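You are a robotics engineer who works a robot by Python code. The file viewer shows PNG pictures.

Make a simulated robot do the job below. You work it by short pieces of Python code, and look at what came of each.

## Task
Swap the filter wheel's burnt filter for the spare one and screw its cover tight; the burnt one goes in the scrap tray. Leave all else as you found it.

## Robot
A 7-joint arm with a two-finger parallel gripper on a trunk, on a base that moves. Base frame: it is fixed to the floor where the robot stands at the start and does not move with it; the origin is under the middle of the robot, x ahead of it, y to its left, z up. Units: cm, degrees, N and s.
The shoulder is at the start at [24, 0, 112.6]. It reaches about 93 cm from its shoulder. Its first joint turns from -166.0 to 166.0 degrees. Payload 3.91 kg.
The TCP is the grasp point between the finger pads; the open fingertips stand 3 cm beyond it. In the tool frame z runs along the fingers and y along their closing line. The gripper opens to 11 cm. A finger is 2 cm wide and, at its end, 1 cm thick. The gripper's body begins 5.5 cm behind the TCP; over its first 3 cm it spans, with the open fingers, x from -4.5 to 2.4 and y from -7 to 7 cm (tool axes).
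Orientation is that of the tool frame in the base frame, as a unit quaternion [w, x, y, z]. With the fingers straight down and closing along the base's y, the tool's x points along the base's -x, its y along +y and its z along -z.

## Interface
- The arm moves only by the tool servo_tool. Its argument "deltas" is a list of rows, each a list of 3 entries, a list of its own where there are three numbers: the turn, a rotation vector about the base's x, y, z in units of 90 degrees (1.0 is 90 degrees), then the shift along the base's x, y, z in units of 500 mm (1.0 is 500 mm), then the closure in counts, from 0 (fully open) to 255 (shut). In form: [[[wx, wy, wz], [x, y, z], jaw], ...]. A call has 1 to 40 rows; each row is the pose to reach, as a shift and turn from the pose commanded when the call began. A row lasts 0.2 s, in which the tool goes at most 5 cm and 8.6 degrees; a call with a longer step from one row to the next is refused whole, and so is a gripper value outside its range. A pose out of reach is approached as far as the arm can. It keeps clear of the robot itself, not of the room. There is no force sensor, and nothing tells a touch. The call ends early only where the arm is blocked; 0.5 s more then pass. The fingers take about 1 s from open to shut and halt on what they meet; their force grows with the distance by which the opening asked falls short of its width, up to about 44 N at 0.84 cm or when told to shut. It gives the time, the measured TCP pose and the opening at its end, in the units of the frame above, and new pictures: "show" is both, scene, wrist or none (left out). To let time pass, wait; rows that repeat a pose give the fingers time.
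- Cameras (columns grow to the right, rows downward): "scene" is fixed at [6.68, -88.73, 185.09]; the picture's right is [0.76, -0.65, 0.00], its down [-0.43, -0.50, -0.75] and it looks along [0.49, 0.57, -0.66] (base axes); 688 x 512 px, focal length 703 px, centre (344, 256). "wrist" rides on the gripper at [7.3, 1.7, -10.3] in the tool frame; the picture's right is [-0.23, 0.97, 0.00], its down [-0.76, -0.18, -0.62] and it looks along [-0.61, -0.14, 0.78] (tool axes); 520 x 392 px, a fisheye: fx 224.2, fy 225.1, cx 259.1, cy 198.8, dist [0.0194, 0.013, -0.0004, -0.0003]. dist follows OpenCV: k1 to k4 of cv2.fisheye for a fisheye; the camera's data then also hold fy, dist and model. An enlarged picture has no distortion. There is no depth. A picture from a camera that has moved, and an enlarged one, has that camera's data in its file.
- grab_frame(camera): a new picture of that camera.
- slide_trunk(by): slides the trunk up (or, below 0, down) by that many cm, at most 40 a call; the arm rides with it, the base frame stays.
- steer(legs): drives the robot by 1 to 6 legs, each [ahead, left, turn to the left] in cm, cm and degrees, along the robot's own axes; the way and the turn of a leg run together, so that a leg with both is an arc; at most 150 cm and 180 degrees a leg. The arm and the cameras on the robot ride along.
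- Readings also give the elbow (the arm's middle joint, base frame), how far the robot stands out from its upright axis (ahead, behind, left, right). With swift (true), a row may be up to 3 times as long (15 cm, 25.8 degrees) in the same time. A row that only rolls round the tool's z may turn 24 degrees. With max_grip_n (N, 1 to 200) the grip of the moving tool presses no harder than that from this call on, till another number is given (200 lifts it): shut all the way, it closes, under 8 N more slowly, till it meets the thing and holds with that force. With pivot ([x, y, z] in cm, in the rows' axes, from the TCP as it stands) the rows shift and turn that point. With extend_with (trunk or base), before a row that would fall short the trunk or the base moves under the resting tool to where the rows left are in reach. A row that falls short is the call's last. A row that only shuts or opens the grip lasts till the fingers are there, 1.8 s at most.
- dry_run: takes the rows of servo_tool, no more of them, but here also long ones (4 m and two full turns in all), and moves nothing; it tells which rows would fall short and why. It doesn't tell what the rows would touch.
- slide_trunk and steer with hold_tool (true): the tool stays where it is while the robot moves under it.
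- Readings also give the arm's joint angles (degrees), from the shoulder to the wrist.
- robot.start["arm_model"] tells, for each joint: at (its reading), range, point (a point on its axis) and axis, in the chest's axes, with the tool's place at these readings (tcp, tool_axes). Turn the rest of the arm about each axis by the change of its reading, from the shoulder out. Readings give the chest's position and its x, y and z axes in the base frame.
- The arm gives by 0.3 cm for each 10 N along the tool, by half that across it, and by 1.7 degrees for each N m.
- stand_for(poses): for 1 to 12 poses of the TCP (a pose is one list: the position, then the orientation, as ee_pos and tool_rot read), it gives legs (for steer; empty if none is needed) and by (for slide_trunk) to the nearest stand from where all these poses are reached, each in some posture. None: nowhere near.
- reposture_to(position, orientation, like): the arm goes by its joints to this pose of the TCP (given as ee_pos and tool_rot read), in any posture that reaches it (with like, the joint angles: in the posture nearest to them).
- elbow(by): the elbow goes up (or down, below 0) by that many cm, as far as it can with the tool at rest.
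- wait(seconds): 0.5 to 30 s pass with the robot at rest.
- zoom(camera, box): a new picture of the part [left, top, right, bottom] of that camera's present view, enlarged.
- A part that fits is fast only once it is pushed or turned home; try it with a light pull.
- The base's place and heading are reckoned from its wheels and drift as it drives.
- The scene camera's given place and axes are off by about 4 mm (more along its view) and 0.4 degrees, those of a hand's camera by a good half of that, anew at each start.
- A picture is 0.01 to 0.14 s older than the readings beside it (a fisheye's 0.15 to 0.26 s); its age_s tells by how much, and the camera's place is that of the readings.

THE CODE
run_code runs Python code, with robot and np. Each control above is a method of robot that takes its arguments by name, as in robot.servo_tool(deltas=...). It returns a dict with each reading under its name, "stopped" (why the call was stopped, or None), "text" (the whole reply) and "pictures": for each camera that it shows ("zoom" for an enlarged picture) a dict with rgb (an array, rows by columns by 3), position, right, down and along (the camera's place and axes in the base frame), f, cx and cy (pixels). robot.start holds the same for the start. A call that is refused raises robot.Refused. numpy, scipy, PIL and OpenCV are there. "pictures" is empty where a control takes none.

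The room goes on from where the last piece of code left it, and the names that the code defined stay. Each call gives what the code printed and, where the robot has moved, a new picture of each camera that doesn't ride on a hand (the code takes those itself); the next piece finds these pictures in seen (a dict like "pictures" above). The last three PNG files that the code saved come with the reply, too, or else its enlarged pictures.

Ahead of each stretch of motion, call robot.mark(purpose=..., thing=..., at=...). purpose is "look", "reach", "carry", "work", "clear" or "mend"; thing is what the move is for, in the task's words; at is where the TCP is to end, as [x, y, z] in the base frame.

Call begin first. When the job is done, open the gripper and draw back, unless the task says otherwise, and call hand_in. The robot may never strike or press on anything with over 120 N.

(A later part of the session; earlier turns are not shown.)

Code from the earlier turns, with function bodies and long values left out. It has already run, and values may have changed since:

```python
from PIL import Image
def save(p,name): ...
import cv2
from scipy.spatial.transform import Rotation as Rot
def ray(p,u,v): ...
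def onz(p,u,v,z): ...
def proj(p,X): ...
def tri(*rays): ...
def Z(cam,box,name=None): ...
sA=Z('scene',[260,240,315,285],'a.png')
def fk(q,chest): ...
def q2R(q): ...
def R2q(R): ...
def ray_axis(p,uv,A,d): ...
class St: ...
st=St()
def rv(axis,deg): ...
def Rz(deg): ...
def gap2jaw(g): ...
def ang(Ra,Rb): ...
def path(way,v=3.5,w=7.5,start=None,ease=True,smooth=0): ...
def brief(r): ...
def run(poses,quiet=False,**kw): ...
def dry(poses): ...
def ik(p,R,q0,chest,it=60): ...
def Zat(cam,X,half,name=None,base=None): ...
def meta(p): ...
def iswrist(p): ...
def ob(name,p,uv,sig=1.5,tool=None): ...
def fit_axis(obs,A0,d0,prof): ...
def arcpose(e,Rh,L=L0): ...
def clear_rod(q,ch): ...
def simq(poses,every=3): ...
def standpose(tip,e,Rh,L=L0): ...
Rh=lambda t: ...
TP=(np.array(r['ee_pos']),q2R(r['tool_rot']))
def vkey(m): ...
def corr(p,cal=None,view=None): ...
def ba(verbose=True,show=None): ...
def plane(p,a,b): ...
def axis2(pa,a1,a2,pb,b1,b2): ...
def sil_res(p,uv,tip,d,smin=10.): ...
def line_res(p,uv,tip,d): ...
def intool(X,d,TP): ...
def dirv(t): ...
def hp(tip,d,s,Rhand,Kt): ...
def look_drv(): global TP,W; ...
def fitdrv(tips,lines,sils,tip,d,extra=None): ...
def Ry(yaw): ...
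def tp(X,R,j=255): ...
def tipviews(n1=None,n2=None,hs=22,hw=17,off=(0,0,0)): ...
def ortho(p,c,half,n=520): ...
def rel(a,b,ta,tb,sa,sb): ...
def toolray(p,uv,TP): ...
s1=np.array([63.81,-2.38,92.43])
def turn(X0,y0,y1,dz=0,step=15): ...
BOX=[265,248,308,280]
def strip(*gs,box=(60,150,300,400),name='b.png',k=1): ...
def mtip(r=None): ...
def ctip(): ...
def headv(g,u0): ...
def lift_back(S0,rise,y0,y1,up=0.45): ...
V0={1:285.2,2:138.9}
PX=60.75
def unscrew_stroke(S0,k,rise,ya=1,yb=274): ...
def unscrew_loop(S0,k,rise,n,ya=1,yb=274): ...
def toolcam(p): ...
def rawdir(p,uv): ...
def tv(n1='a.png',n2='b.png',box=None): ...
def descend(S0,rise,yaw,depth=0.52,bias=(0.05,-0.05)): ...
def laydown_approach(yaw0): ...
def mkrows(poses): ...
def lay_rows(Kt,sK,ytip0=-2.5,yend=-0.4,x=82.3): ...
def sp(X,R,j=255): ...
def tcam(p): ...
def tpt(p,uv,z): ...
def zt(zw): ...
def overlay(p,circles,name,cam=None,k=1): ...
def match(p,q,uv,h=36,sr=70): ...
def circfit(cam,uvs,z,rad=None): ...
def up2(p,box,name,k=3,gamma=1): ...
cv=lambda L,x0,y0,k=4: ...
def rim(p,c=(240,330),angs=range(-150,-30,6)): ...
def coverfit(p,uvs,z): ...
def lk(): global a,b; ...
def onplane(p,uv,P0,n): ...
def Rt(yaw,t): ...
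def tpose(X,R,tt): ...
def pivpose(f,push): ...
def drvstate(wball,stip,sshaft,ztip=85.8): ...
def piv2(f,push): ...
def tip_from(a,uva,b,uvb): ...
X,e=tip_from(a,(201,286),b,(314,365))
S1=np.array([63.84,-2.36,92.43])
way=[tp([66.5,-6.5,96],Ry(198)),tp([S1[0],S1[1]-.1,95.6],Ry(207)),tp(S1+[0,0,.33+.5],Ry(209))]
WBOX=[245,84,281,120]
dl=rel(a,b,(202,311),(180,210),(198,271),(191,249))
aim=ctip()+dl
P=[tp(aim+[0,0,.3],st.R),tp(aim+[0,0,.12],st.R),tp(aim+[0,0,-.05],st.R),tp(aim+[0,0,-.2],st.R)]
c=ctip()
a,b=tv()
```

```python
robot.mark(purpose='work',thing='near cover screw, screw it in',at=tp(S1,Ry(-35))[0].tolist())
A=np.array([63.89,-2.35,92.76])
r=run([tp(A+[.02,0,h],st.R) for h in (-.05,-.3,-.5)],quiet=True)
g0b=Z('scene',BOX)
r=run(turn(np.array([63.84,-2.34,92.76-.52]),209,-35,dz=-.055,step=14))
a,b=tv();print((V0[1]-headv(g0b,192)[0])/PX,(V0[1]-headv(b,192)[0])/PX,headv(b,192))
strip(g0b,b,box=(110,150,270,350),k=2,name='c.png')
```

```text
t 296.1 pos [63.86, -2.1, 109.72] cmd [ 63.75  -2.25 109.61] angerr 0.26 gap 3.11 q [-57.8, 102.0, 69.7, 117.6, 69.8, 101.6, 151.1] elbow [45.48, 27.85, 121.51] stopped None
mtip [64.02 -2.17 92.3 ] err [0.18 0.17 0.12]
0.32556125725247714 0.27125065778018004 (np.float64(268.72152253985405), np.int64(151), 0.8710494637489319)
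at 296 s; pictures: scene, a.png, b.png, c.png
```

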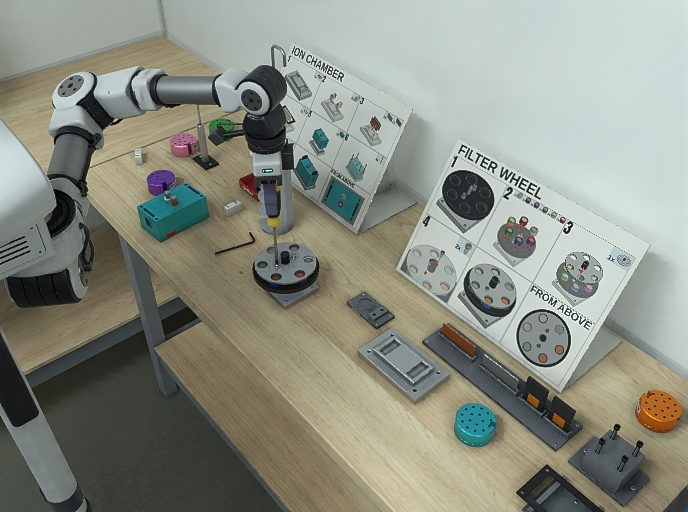

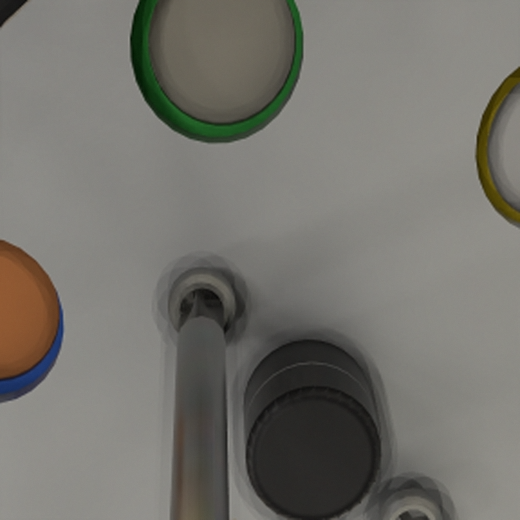

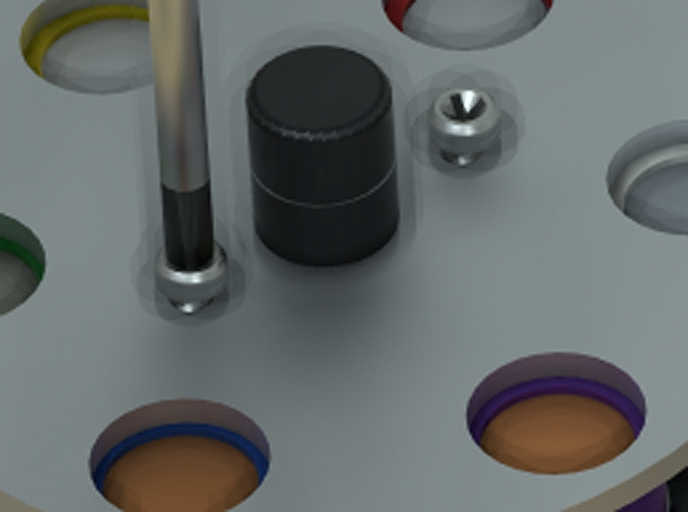

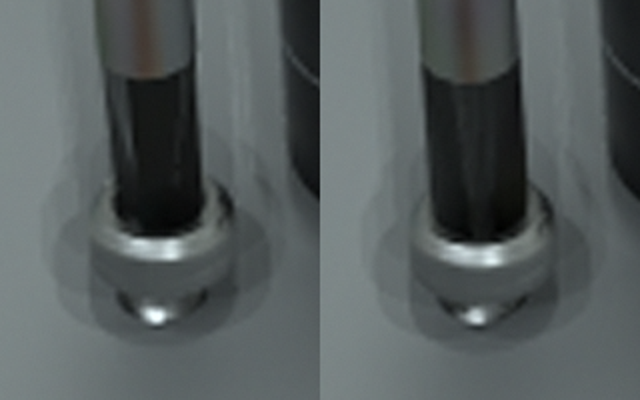

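```python
def descend(S0,rise,yaw,depth=0.55,bias=(0.0,0.0)):
    e=mtip()-ctip();c=np.array(S0)+[bias[0]-0.7*e[0],bias[1]-0.7*e[1],rise]
    c2=np.array(S0)+[0,0,rise]
    return [tp(c+[0,0,.2],Ry(yaw)),tp(c+[0,0,-.15],Ry(yaw)),tp((c+c2)/2+[0,0,-depth+.1],Ry(yaw)),tp(c2+[0,0,-depth],Ry(yaw))]
def tighten_loop(S0,k,rise,n,ya,yb):
    G=[];u0=192 if k==1 else 470
    for i in range(n):
        r=run(lift_back(S0,rise,yb,ya),quiet=True)
        g=Z('scene',BOX);G.append(g)
        r=run(descend(S0,rise,ya)+turn(np.array(S0)+[0,0,rise-.55],ya,yb,dz=-.06,step=18),quiet=True)
        g=Z('scene',BOX);G.append(g);v,x,m=headv(g,u0);nr=(V0[k]-v)/PX
        print('t',r['time_s'],'rise %.3f match %.2f'%(nr,m),x,'tip err',mtip()-ctip(),'q7',r['joint angles'][6],'angerr %.2f'%ang(q2R(r['tool_rot']),st.R),r['stopped'])
        ok=0.04<rise-nr<0.08;rise=nr
        if not ok or r['stopped']: print('irregular');break
        if rise<0.075: break
    strip(*G[-5:],box=(u0-70,100 if k==1 else 0,u0+70,360 if k==1 else 230))
    return rise
S1=np.array([63.85,-2.35,92.43])
rise=tighten_loop(S1,1,0.271,4,238,-35)
```

```text
t 304.4 rise 0.204 match 0.94 151 tip err [0.1  0.01 0.22] q7 151.5 angerr 0.40 None
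t 312.8 rise 0.148 match 0.96 152 tip err [-0.    0.07  0.07] q7 151.6 angerr 0.38 None
t 321.3 rise 0.088 match 0.97 152 tip err [0.05 0.1  0.19] q7 151.0 angerr 0.25 None
t 329.6 rise 0.026 match 0.99 152 tip err [0.05 0.04 0.21] q7 151.7 angerr 0.50 None
at 330 s; pictures: scene, b.png
```

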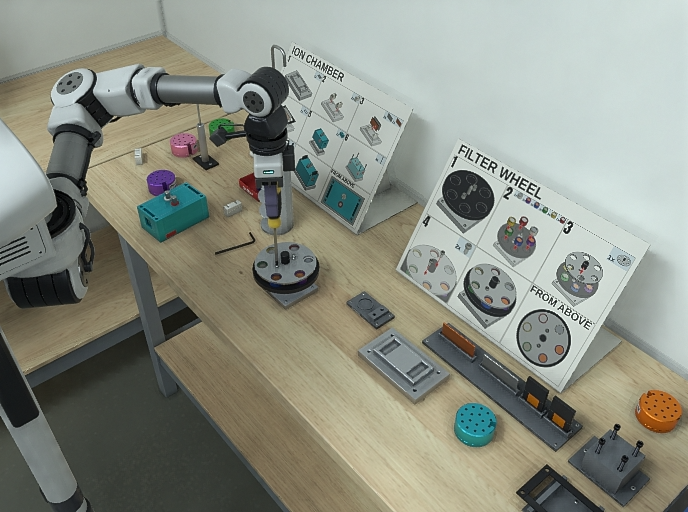

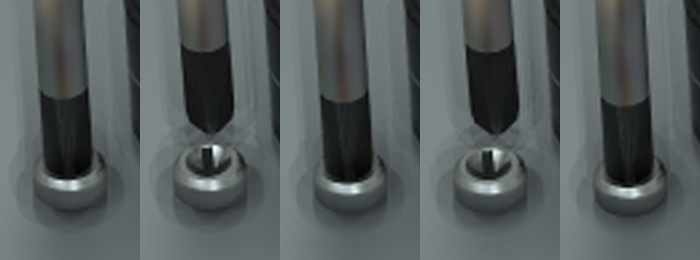

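```python
def yawerr(r=None):
    r=r or st.last;return np.degrees(Rot.from_matrix(q2R(r['tool_rot'])@st.R.T).as_rotvec())
def status(k,tag=''):
    g=Z('scene',BOX);v,x,m=headv(g,192 if k==1 else 470);r=st.last
    w=Z('wrist',WBOX)
    print(tag,'rise %.3f'%((V0[k]-v)/PX),'rot err',yawerr(),'tip err',mtip()-ctip(),'gap',r['finger_gap'],'q7',r['joint angles'][6],r['stopped'])
    return g,w
robot.mark(purpose='work',thing='near cover screw, tighten it',at=tp(S1,Ry(90))[0].tolist())
r=run(lift_back(S1,rise,-35,238),quiet=True)
D=0.75
r=run(descend(S1,rise,238)+turn(S1+[0,0,rise-.55],238,145,dz=.55-D-.02,step=15),quiet=True)
LOG=[status(1,145)]
y=145
for y2 in (130,118):
    r=run(turn(S1+[0,0,-D],y,y2,step=8),quiet=True);y=y2;LOG.append(status(1,y))
strip(*[l[0] for l in LOG],box=(122,130,262,360),name='b.png')
strip(*[l[1] for l in LOG],box=(130,240,280,400),name='a.png')
```

```text
145 rise 0.010 rot err [ 0.33 -0.1   0.31] tip err [0.04 0.13 0.3 ] gap 3.11 q7 -28.8 None
130 rise 0.007 rot err [ 0.32 -0.4   0.31] tip err [0.17 0.15 0.3 ] gap 3.11 q7 -13.6 None
118 rise 0.003 rot err [ 0.24 -0.28  0.15] tip err [0.15 0.15 0.3 ] gap 3.11 q7 -1.9 None
at 338 s; pictures: scene, b.png, a.png
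```

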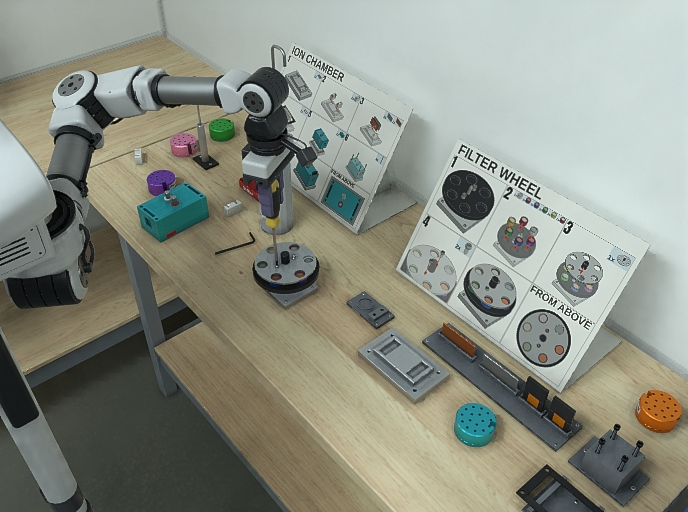

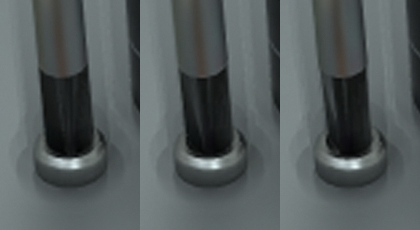

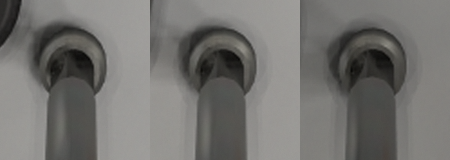

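```python
def snug(S0,k,y,ystop,D,step=8,lim=0.8):
    L=[]
    z0=(mtip()-ctip())[2]
    while y-step>=ystop:
        r=run([tp(S0+[0,0,-D],Ry(y-step/2)),tp(S0+[0,0,-D],Ry(y-step))],quiet=True);y-=step
        L.append(status(k,y))
        if r['stopped'] or yawerr()[2]>lim or r['finger_gap']>3.16 or (mtip()-ctip())[2]-z0>0.17: print('resistance');break
    u0=192 if k==1 else 466
    strip(*[l[0] for l in L[-5:]],box=(u0-70,130 if k==1 else 0,u0+70,360 if k==1 else 220),name='b.png')
    strip(*[l[1] for l in L[-4:]],box=(150,255,255,370),name='a.png',k=2)
    return y
y=snug(S1,1,y,86,D)
```

```text
110 rise 0.001 rot err [ 0.19 -0.13  0.11] tip err [0.15 0.13 0.29] gap 3.11 q7 7.0 None
102 rise 0.001 rot err [ 0.34 -0.13  0.02] tip err [0.16 0.12 0.29] gap 3.11 q7 14.5 None
94 rise -0.000 rot err [ 0.5  -0.31  0.13] tip err [0.11 0.17 0.36] gap 3.11 q7 22.0 None
86 rise -0.001 rot err [ 0.23 -0.41  0.03] tip err [0.14 0.14 0.36] gap 3.11 q7 30.9 None
at 341 s; pictures: scene, b.png, a.png
```

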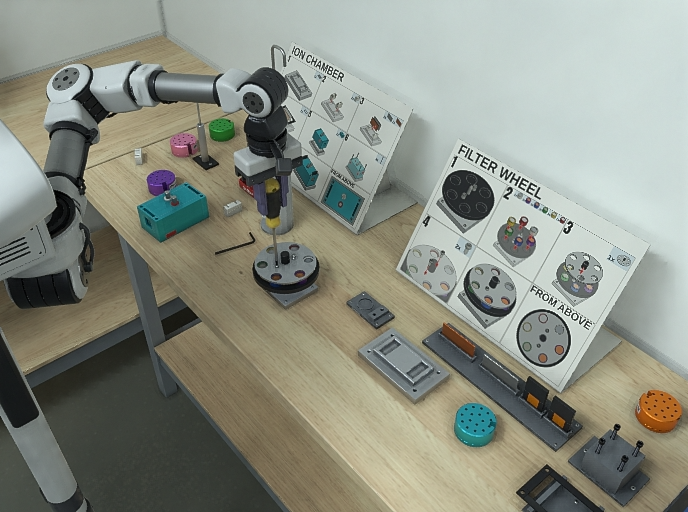

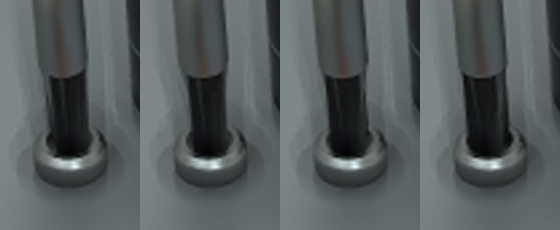

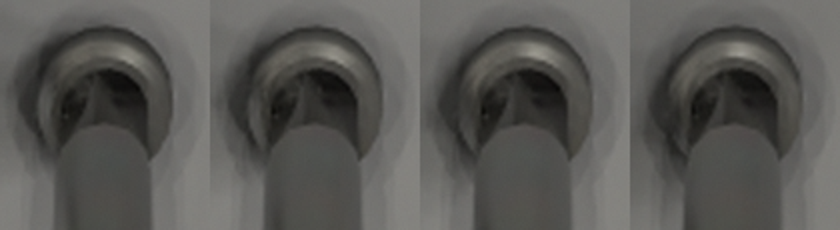

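```python
def wz(n=6):
    ims=[robot.zoom(camera='wrist',box=WBOX)['pictures']['zoom']['rgb'].astype(np.float32) for i in range(n)]
    return np.mean(ims,0)
def enh(im,box=(160,260,245,345),k=5,lo=10,hi=130):
    im=np.clip((im[box[1]:box[3],box[0]:box[2]].astype(np.float32)-lo)/(hi-lo),0,1)**.7*255
    return cv2.resize(im.astype(np.uint8),None,fx=k,fy=k,interpolation=cv2.INTER_CUBIC)
w86=wz()
Image.fromarray(np.hstack([enh(LOG[0][1]['rgb']),enh(LOG[2][1]['rgb']),enh(w86)])).save('a.png')
def rise_avg(k,n=8):
    return np.mean([(V0[k]-headv(Z('scene',BOX),192 if k==1 else 470)[0])/PX for i in range(n)])
print('%.4f'%rise_avg(1))
```

```text
-0.0006
at 341 s; pictures: a.png
```

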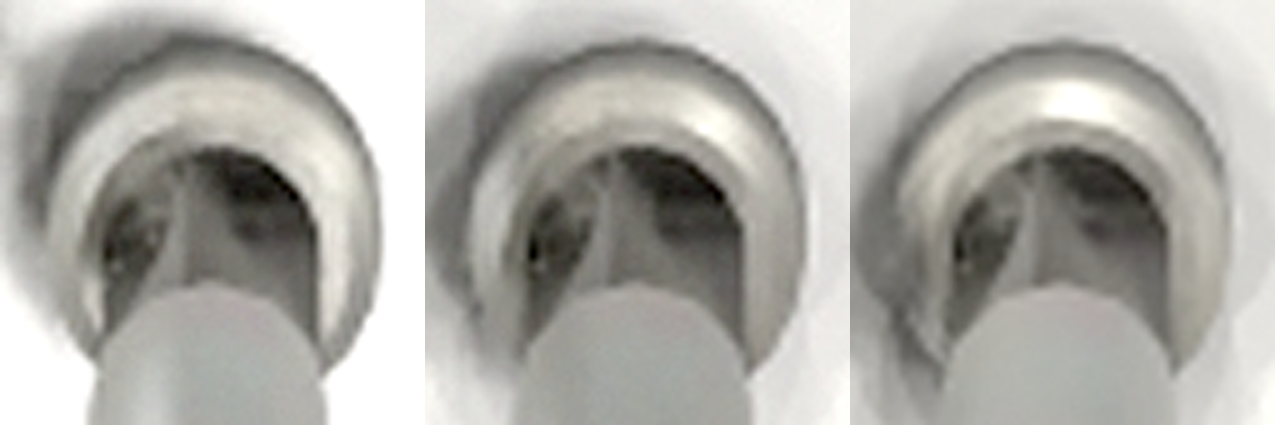

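```python
WL=[]
def snug(S0,k,y,ystop,D,step=8,lim=0.8):
    L=[]
    z0=(mtip()-ctip())[2]
    while y-step>=ystop:
        r=run([tp(S0+[0,0,-D],Ry(y-step/2)),tp(S0+[0,0,-D],Ry(y-step))],quiet=True);y-=step
        L.append(status(k,y));WL.append((k,y,wz(3)))
        if r['stopped'] or yawerr()[2]>lim or r['finger_gap']>3.16 or (mtip()-ctip())[2]-z0>0.17: print('resistance');break
    u0=192 if k==1 else 466
    strip(*[l[0] for l in L[-5:]],box=(u0-70,130 if k==1 else 0,u0+70,360 if k==1 else 220),name='b.png')
    Image.fromarray(np.hstack([enh(w[2],k=4) for w in WL[-min(4,len(L)):]])).save('a.png')
    return y
y=snug(S1,1,y,56,D,step=10)
```

```text
76 rise -0.001 rot err [ 0.37 -0.29  0.03] tip err [0.13 0.13 0.36] gap 3.11 q7 40.4 None
66 rise -0.001 rot err [ 0.32 -0.07 -0.08] tip err [0.06 0.05 0.28] gap 3.11 q7 49.9 None
56 rise -0.001 rot err [ 0.16 -0.3   0.21] tip err [0.1  0.02 0.28] gap 3.11 q7 60.6 None
at 343 s; pictures: scene, b.png, a.png
```

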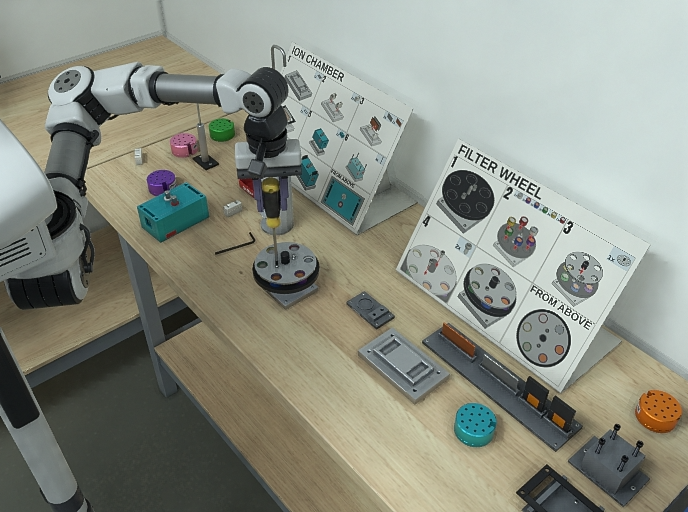

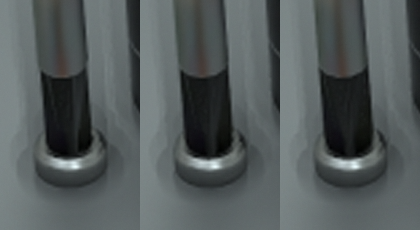

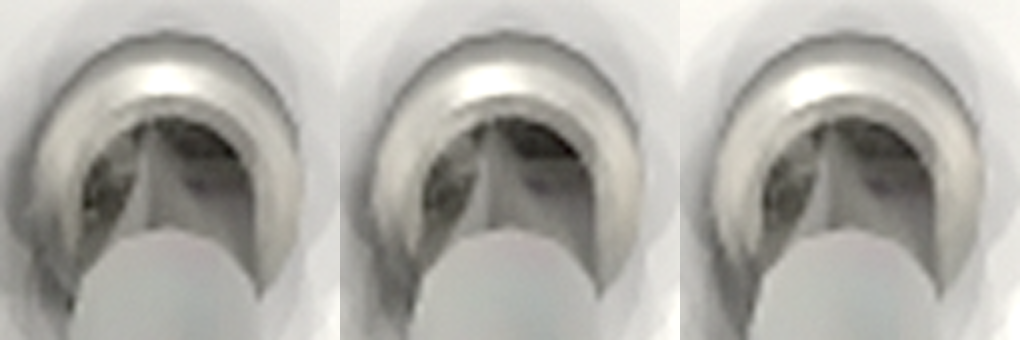

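```python
c=ctip()
r=run([tp(c+[0,0,h],st.R) for h in (.5,1.2,2.0,2.6)])
a,b=tv()
def slotview(p,X,name,k=420):
    q=tcam(p);g=np.linspace(-.6,.6,k);U,V=np.meshgrid(g,g)
    Xw=np.stack([X[0]+U,X[1]-V,np.full_like(U,X[2])],-1);Xt_=(Xw-TP[0])@TP[1]
    uv=proj(q,Xt_).astype(np.float32);im=cv2.remap(p['rgb'],uv[...,0],uv[...,1],cv2.INTER_CUBIC)
    im=(np.clip((im.astype(np.float32)-10)/150,0,1)**.8*255).astype(np.uint8)
    if name: Image.fromarray(im).save(name)
    return im
slotview(a,S1,'c.png');print(rise_avg(1,3))
```

```text
t 344.5 pos [63.72, -2.25, 111.69] cmd [ 63.77  -2.44 111.7 ] angerr 0.23 gap 3.11 q [-58.2, 106.2, 68.9, 115.6, 66.1, 101.0, 61.3] elbow [44.81, 27.35, 123.58] stopped None
mtip [63.87 -2.13 94.27] err [ 0.02  0.22 -0.01]
0.016527718673517485
at 344 s; pictures: scene, a.png, b.png, c.png
```

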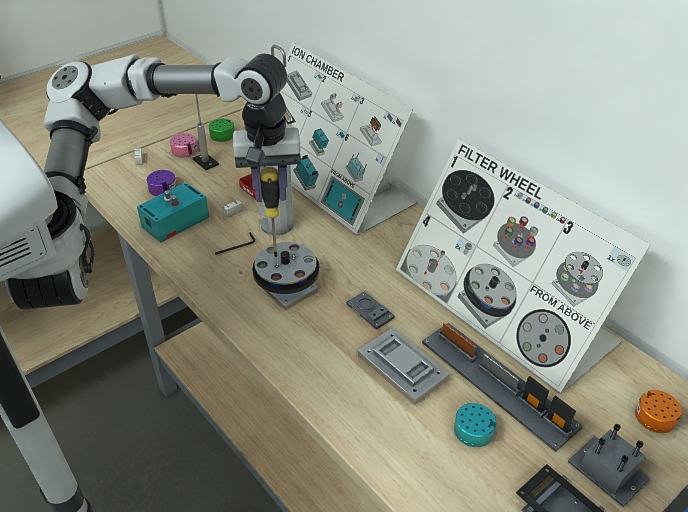

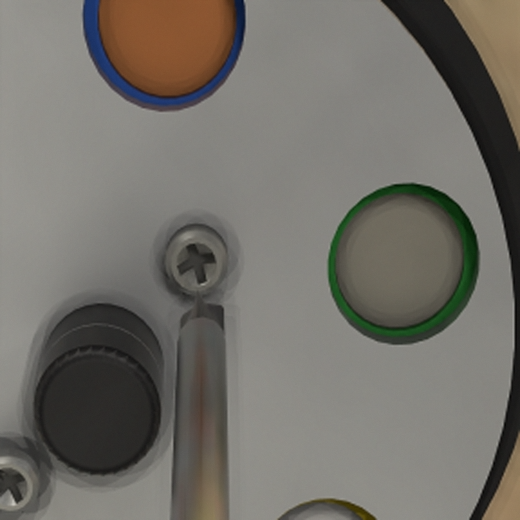

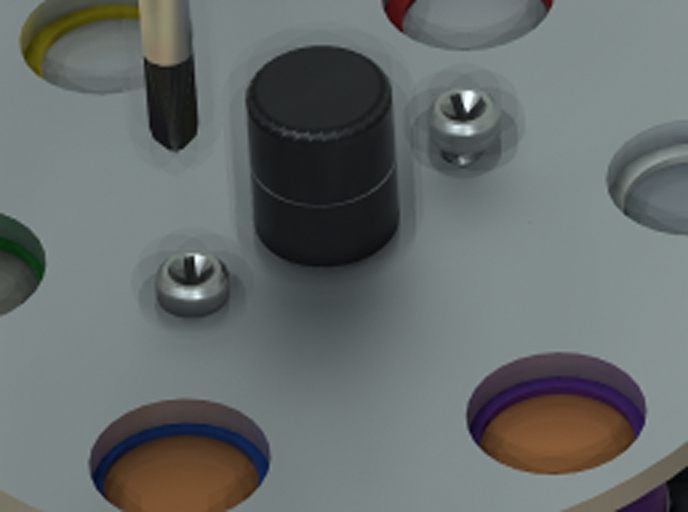

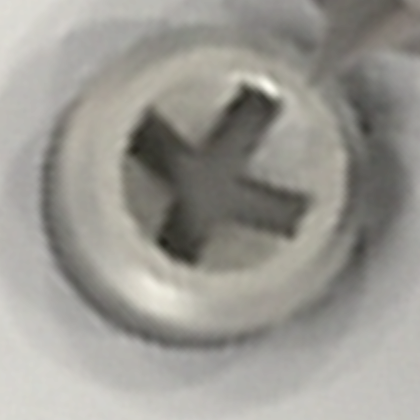

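```python
sN=Z('scene',[260,240,315,285])
def shift(p,q,box):
    A=p['rgb'][box[1]:box[3],box[0]:box[2]].astype(np.float32).mean(2);B=q['rgb'][box[1]-12:box[3]+12,box[0]-12:box[2]+12].astype(np.float32).mean(2)
    k=8;A=cv2.resize(A,None,fx=k,fy=k,interpolation=cv2.INTER_CUBIC);B=cv2.resize(B,None,fx=k,fy=k,interpolation=cv2.INTER_CUBIC)
    m=cv2.matchTemplate(B,A,cv2.TM_CCOEFF_NORMED);y,x=np.unravel_index(m.argmax(),m.shape);return x/k-12,y/k-12,float(m.max())
print('head',shift(sA,sN,(194,293,256,324)),'knob',shift(sA,sN,(262,240,382,285)),'blue',shift(sA,sN,(145,430,285,470)),'px/cm',proj(corr(sN),s1+[0,0,1])-proj(corr(sN),s1))
strip(sA,sN,box=(180,250,270,335),k=4,name='a.png')
```

```text
head (np.float64(0.0), np.float64(0.25), 0.9956048130989075) knob (np.float64(-2.25), np.float64(0.625), 0.9979786276817322) blue (np.float64(0.375), np.float64(1.75), 0.9630957841873169) px/cm [ -3.33 -43.2 ]
at 344 s; pictures: a.png
```

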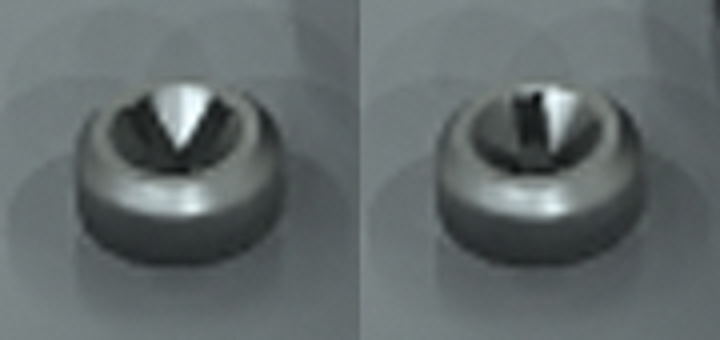

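```python
e=mtip()-ctip()
r=run([tp(S1+[0,-.05,1.0],Ry(60)),tp(S1+[0,-.05,.45],Ry(62))],quiet=True)
D=0.85
r=run(descend(S1,0.0,62,depth=D),quiet=True)
g,w=status(1,'seated');WL.append((1,62,wz(3)));save(g,'c.png')
y=snug(S1,1,62,22,D,step=10)
```

```text
seated rise -0.001 rot err [ 0.22 -0.14  0.1 ] tip err [0.01 0.05 0.43] gap 3.11 q7 54.9 None
52 rise -0.001 rot err [ 0.2  -0.41  0.36] tip err [0.12 0.15 0.44] gap 3.11 q7 64.1 None
42 rise -0.002 rot err [ 0.44 -0.2   0.56] tip err [0.02 0.14 0.52] gap 3.11 q7 73.5 None
32 rise -0.002 rot err [ 0.2  -0.3   0.63] tip err [0.01 0.14 0.49] gap 3.11 q7 84.2 None
22 rise -0.002 rot err [-0.03 -0.47  0.26] tip err [0.07 0.12 0.46] gap 3.11 q7 93.9 None
at 349 s; pictures: scene, c.png, b.png, a.png
```

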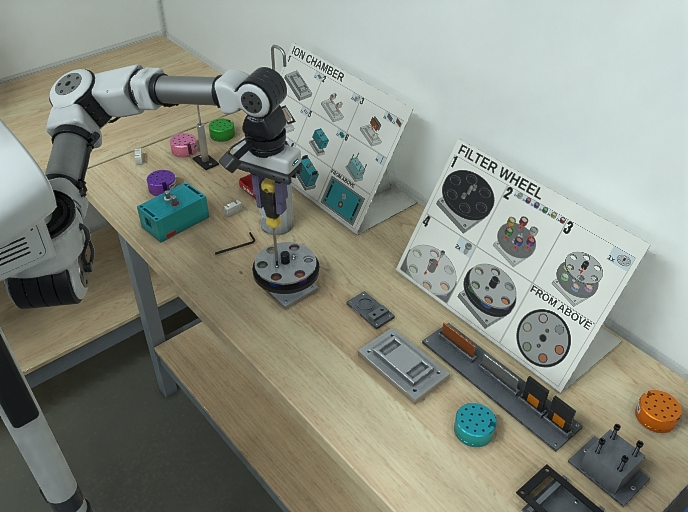

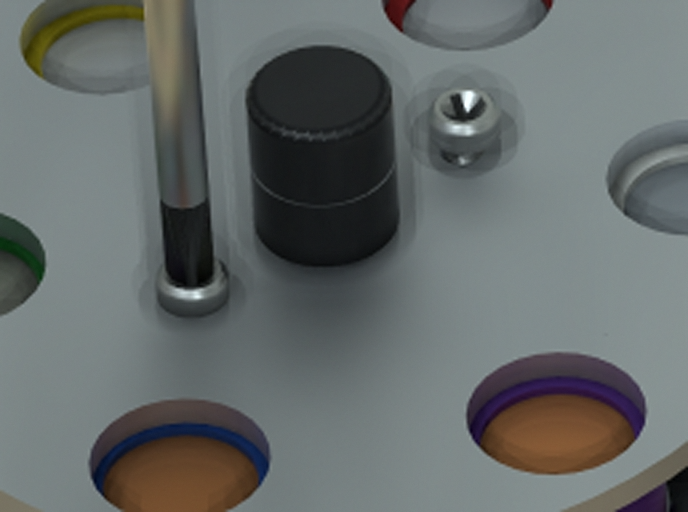

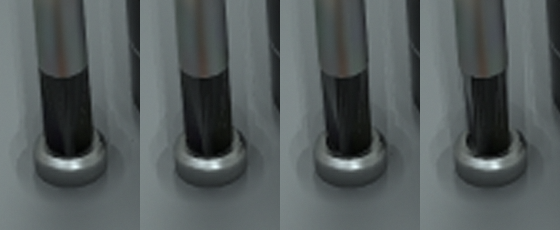

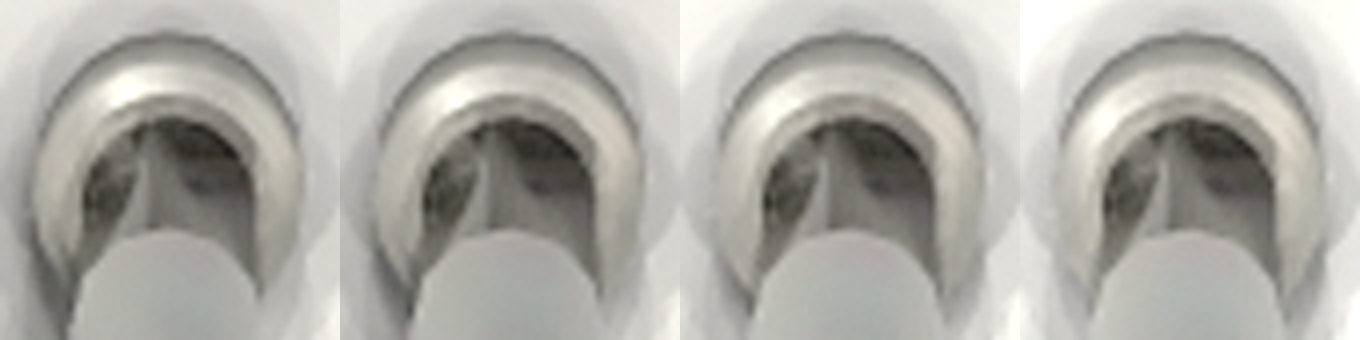

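```python
c=ctip()
r=run([tp(c+[0,0,h],st.R) for h in (.6,1.3,2.1,2.9)])
a,b=tv()
slotview(a,S1,'c.png');print(rise_avg(1,3))
```

```text
t 350.4 pos [63.73, -2.21, 111.91] cmd [ 63.73  -2.38 111.9 ] angerr 0.22 gap 3.11 q [-57.7, 105.0, 68.2, 115.4, 66.5, 102.2, 94.6] elbow [45.57, 27.15, 123.51] stopped None
mtip [63.82 -2.22 94.49] err [-0.03  0.13  0.01]
0.0168348018851625
at 350 s; pictures: scene, a.png, b.png, c.png
```

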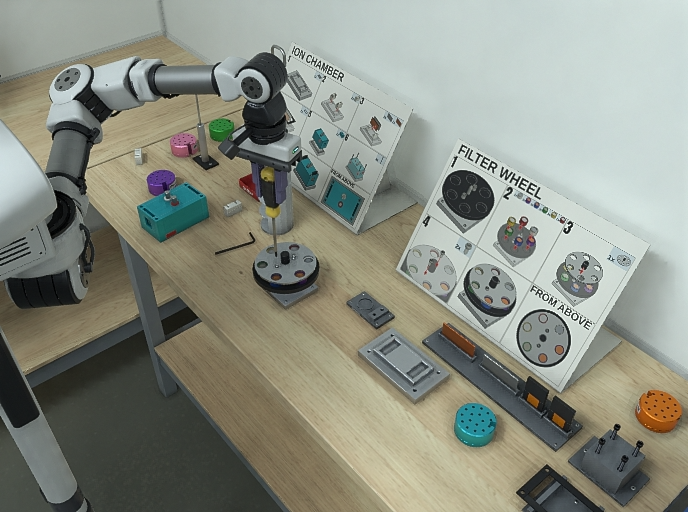

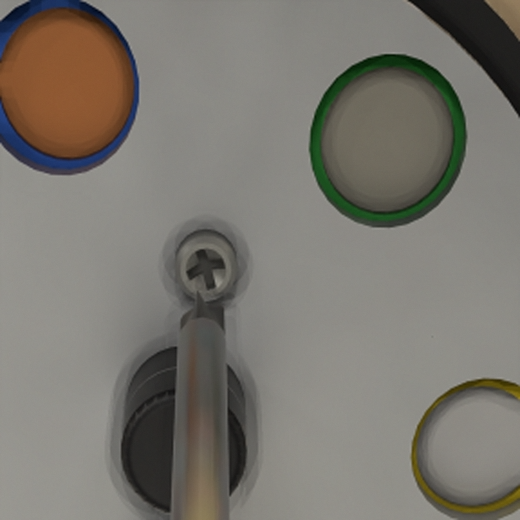

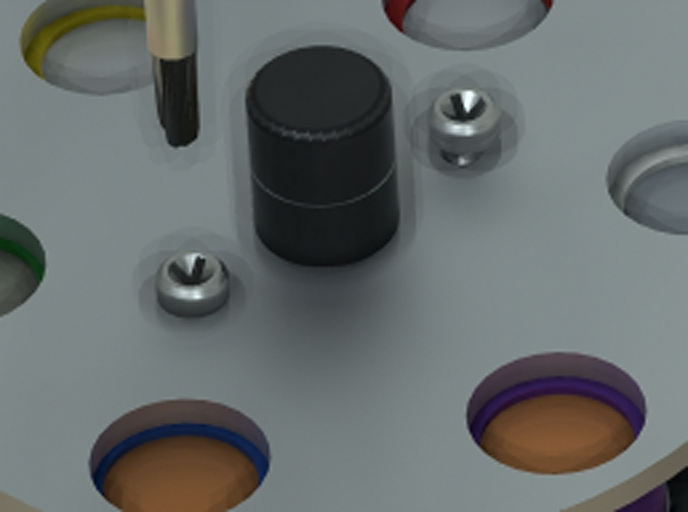

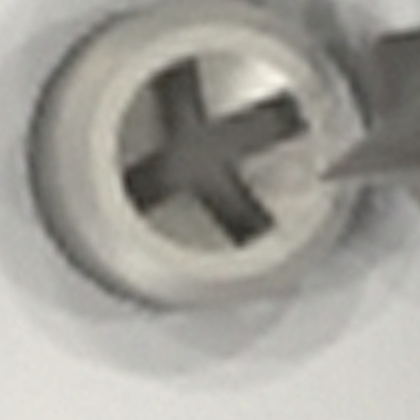

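```python
S2=np.array([68.04,-2.36,92.43])
robot.mark(purpose='work',thing='far cover screw, set the screwdriver on it',at=tp(S2+[0,0,.33],Ry(262))[0].tolist())
c=ctip()
pts=np.array([c,[63.95,-2.36,95.1],[64.6,-2.36,95.4],[67.3,-2.36,95.4],[68.04,-2.36,95.0],S2+[0,0,.33+.4]])
sl_=np.r_[0,np.cumsum(np.linalg.norm(np.diff(pts,axis=0),axis=1))]
n=16;wt=np.ones(n);wt[0]=wt[-1]=.5;u=np.cumsum(wt)/wt.sum()
P=[tp([np.interp(f*sl_[-1],sl_,pts[:,k]) for k in range(3)],Ry(22+240*f)) for f in u]
r=run(P,swift=True)
a,b=tv()
```

```text
t 354.1 pos [68.09, -2.28, 110.51] cmd [ 68.08  -2.24 110.58] angerr 0.03 gap 3.11 q [-56.0, 111.2, 77.0, 108.6, 65.8, 94.8, -138.0] elbow [45.56, 25.52, 126.62] stopped None
mtip [68.05 -2.4  93.09] err [ 0.01 -0.04 -0.07]
at 354 s; pictures: scene, a.png, b.png
```

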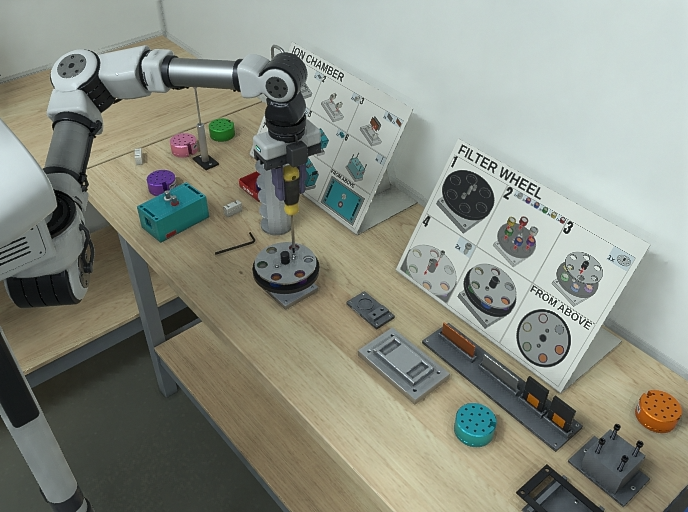

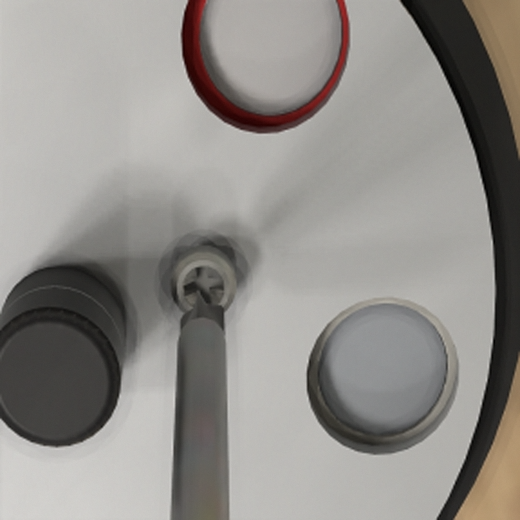

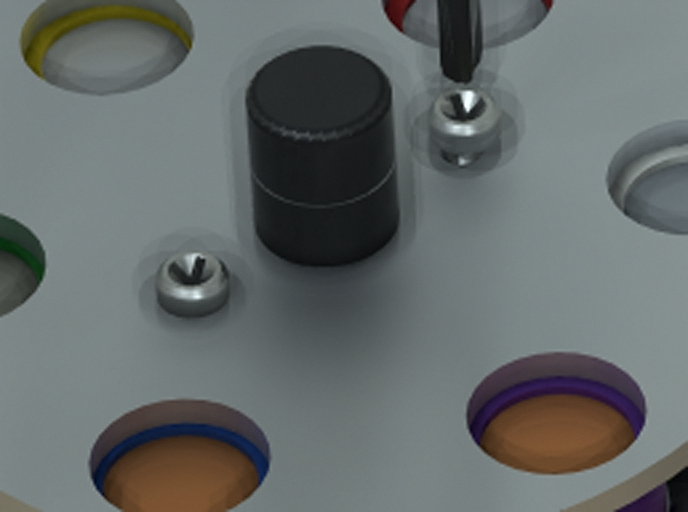

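```python
robot.mark(purpose='work',thing='far cover screw, screw it in',at=tp(S2,Ry(-35))[0].tolist())
A=np.array([68.04+.07,-2.36+.07,92.76])
r=run([tp(A+[0,0,h],st.R) for h in (.15,-.08,-.3,-.5)],quiet=True)
a,g0b=tv('a.png','b.png');print((V0[2]-headv(g0b,470)[0])/PX)
```

```text
mtip [68.08 -2.26 92.3 ] err [-0.03  0.03  0.04]
0.31192546022956275
at 355 s; pictures: scene, a.png, b.png
```

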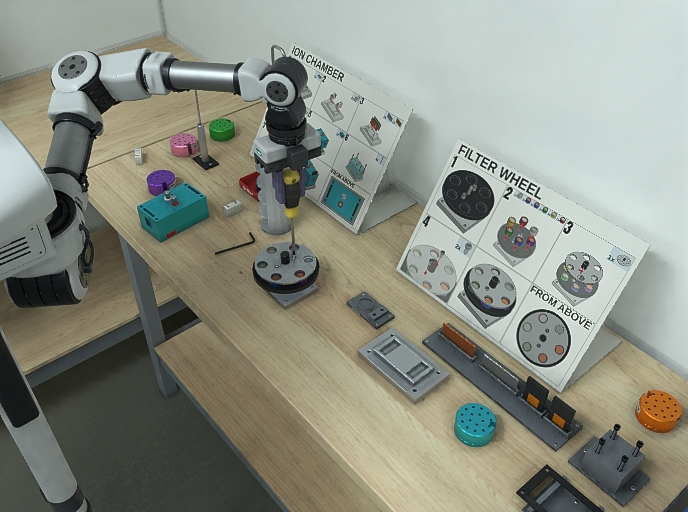

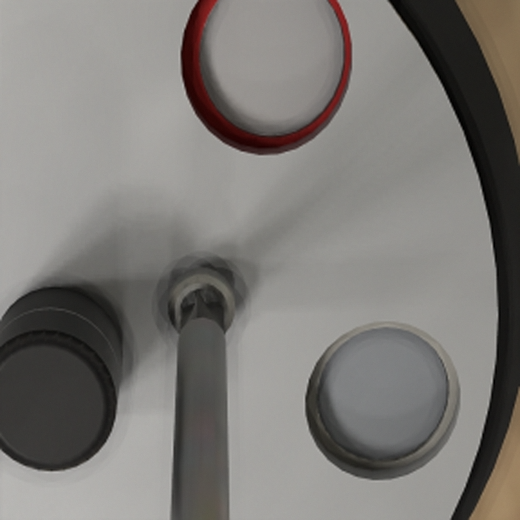

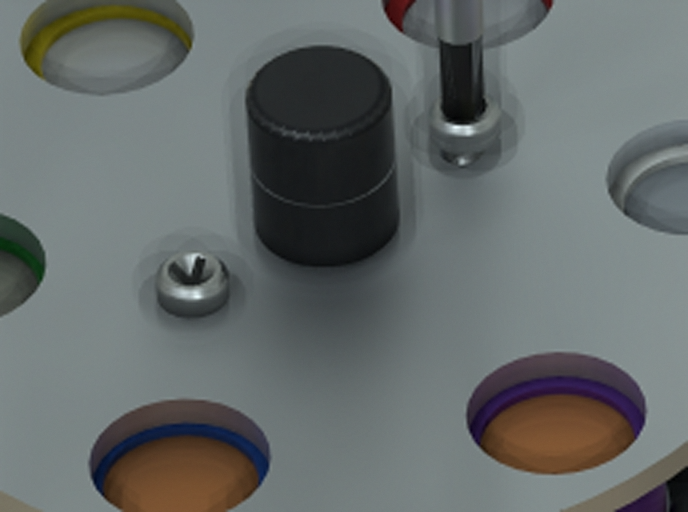

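```python
S2=np.array([68.07,-2.33,92.43])
r=run([tp(S2+[0,0,.31-.55],st.R)]+turn(S2+[0,0,.31-.58],262,-35,dz=-.06,step=15),quiet=True)
g,w=status(2,-35)
rise2=(V0[2]-headv(g,470)[0])/PX
if 0.22<rise2<0.27:
    rise2=tighten_loop(S2,2,rise2,3,238,-35)
```

```text
-35 rise 0.248 rot err [ 0.26 -0.32 -0.02] tip err [0.1  0.02 0.18] gap 3.11 q7 155.3 None
t 368.1 rise 0.185 match 0.92 424 tip err [-0.01  0.03  0.21] q7 156.4 angerr 0.43 None
t 376.3 rise 0.129 match 0.95 424 tip err [ 0.   -0.08  0.15] q7 155.6 angerr 0.16 None
t 384.7 rise 0.069 match 0.94 425 tip err [-0.03  0.13  0.16] q7 155.4 angerr 0.36 None
at 385 s; pictures: scene, b.png
```

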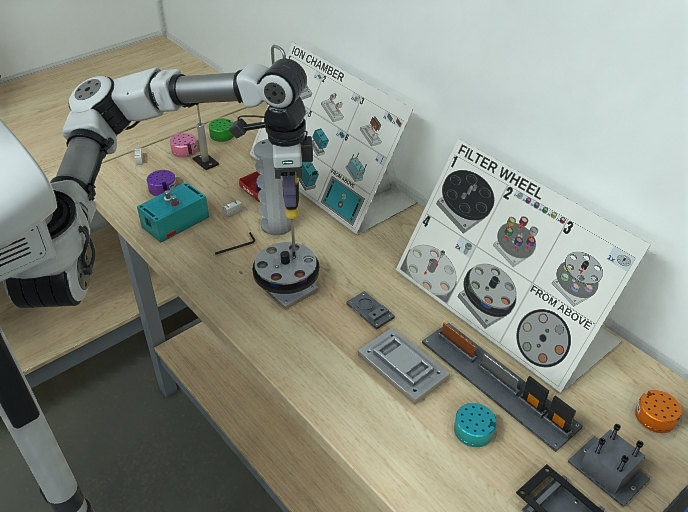

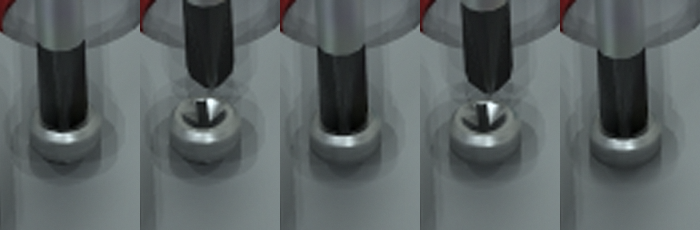

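```python
rise2=tighten_loop(S2,2,rise2,1,238,-35)
HBX=[232,160,292,205]
def hz(n=4): return {'rgb':np.mean([robot.zoom(camera='wrist',box=HBX)['pictures']['zoom']['rgb'].astype(np.float32) for i in range(n)],0)}
robot.mark(purpose='work',thing='far cover screw, tighten it',at=tp(S2,Ry(120))[0].tolist())
r=run(lift_back(S2,rise2,-35,238),quiet=True)
Hfree=hz();Image.fromarray(Hfree['rgb'].astype(np.uint8)).save('c.png')
```

```text
t 393.0 rise 0.009 match 0.94 425 tip err [0.17 0.06 0.13] q7 156.1 angerr 0.46 None
at 397 s; pictures: scene, b.png, c.png
```

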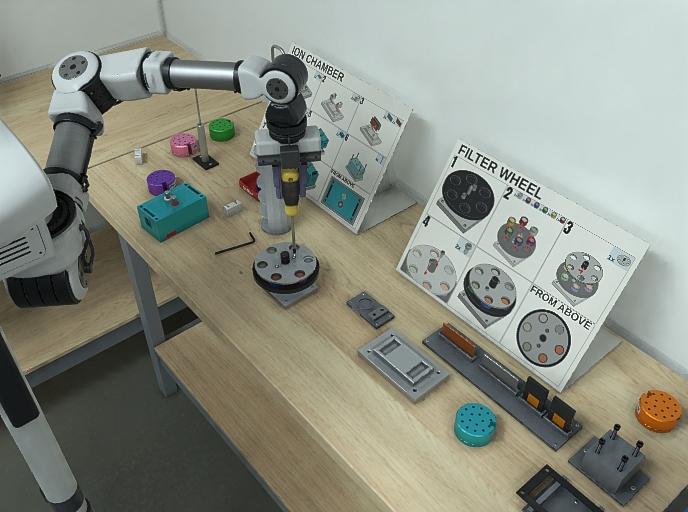

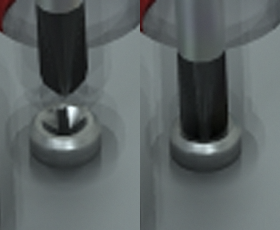

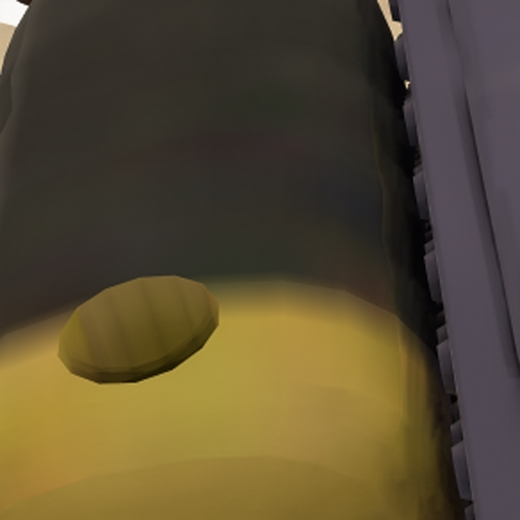

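```python
def twist(h):
    def gm(im):
        g=im[...,:2].mean(2).astype(np.float32);g=cv2.GaussianBlur(np.log(g+10),(0,0),1.2)
        return np.hypot(cv2.Sobel(g,cv2.CV_32F,1,0),cv2.Sobel(g,cv2.CV_32F,0,1))
    A=gm(Hfree['rgb'])[315:395,45:200];B=gm(h['rgb'])[300:410,30:215]
    m=cv2.matchTemplate(B,A,cv2.TM_CCOEFF_NORMED);y,x=np.unravel_index(m.argmax(),m.shape)
    f=lambda a,b,c:0.5*(a-c)/(a-2*b+c)
    return np.array([x-15+f(*m[y,x-1:x+2]),y-15+f(*m[y-1:y+2,x])]),round(float(m.max()),2)
D=0.8
r=run(descend(S2,rise2,238,depth=D),quiet=True)
status(2,238);print('   twist',twist(hz()))
y=238
for y2 in (218,198,183,168,153,138):
    r=run(turn(S2+[0,0,-D],y,y2,step=10),quiet=True);y=y2;status(2,y);print('   twist',twist(hz()))
    if yawerr()[2]>0.9 or r['finger_gap']>3.16 or r['stopped']: break
```

```text
238 rise 0.008 rot err [-0.06  0.1  -0.1 ] tip err [-0.05 -0.07  0.47] gap 3.11 q7 -114.3 None
   twist (array([0.06, 0.01]), 1.0)
218 rise 0.004 rot err [ 0.15 -0.07  0.17] tip err [0.02 0.04 0.43] gap 3.11 q7 -95.6 None
   twist (array([0.19, 0.03]), 1.0)
198 rise 0.001 rot err [ 0.17 -0.32  0.19] tip err [0.05 0.05 0.42] gap 3.11 q7 -76.8 None
   twist (array([ 0.07, -0.  ]), 1.0)
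183 rise -0.001 rot err [ 0.12 -0.11  0.32] tip err [-0.02  0.07  0.42] gap 3.11 q7 -62.4 None
   twist (array([0.17, 0.03]), 1.0)
168 rise -0.003 rot err [ 0.08 -0.35  0.18] tip err [0.05 0.09 0.42] gap 3.11 q7 -46.8 None
   twist (array([0.19, 0.06]), 0.99)
153 rise -0.005 rot err [ 0.25 -0.41  0.18] tip err [0.06 0.17 0.41] gap 3.11 q7 -32.5 None
   twist (array([0.24, 0.06]), 0.99)
138 rise -0.006 rot err [ 0.13 -0.3   0.16] tip err [0.04 0.12 0.41] gap 3.11 q7 -17.0 None
   twist (array([0.2 , 0.04]), 0.99)
at 403 s; pictures: scene, 735_zoom.png, 736_zoom.png, 737_zoom.png
```

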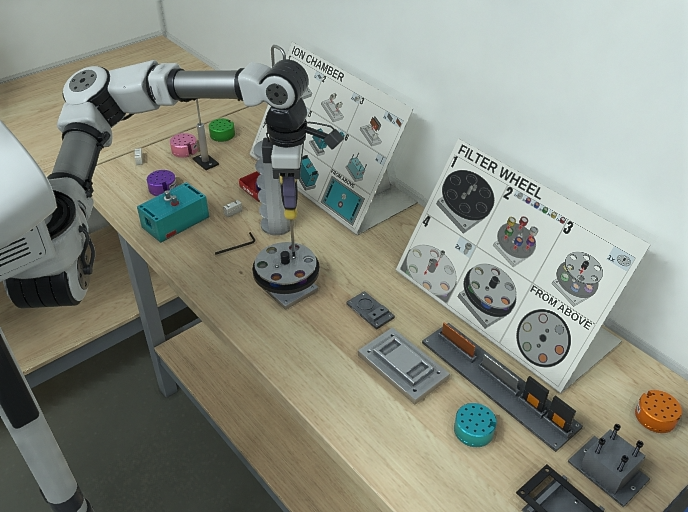

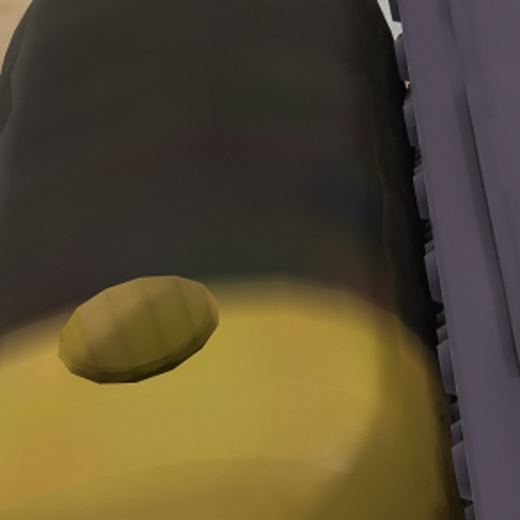

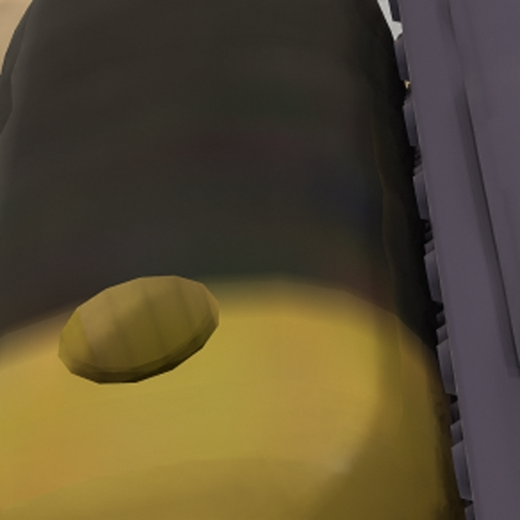

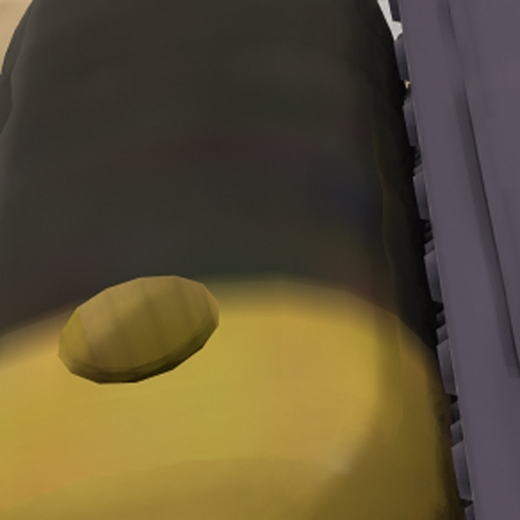

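```python
def snug2(S0,k,y,ys,D,lim=0.9):
    z0=(mtip()-ctip())[2];L=[]
    for y2 in ys:
        r=run(turn(S0+[0,0,-D],y,y2,step=10),quiet=True);y=y2;L.append(status(k,y));print('   twist',twist(hz(3)));WL.append((k,y,wz(2)))
        if yawerr()[2]>lim or r['finger_gap']>3.15 or r['stopped'] or (mtip()-ctip())[2]-z0>0.15: print('resistance');break
    u0=192 if k==1 else 466
    strip(*[l[0] for l in L[-5:]],box=(u0-70,130 if k==1 else 0,u0+70,360 if k==1 else 220),name='b.png')
    Image.fromarray(np.hstack([enh(w[2],k=4,hi=170) for w in WL[-min(4,len(L)):]])).save('a.png')
    return y
y=snug2(S2,2,y,(124,110,96,82),D)
```

```text
124 rise -0.006 rot err [ 0.2  -0.36  0.31] tip err [0.04 0.19 0.4 ] gap 3.11 q7 -3.6 None
   twist (array([0.16, 0.05]), 0.99)
110 rise -0.006 rot err [-0.04 -0.25  0.11] tip err [0.05 0.12 0.4 ] gap 3.11 q7 11.1 None
   twist (array([0.19, 0.07]), 0.98)
96 rise -0.006 rot err [ 0.02 -0.32  0.32] tip err [0.07 0.15 0.4 ] gap 3.11 q7 24.3 None
   twist (array([0.2 , 0.09]), 0.98)
82 rise -0.007 rot err [-0.01 -0.16  0.46] tip err [0.06 0.13 0.4 ] gap 3.11 q7 38.9 None
   twist (array([0.08, 0.04]), 0.98)
at 407 s; pictures: scene, b.png, a.png
```

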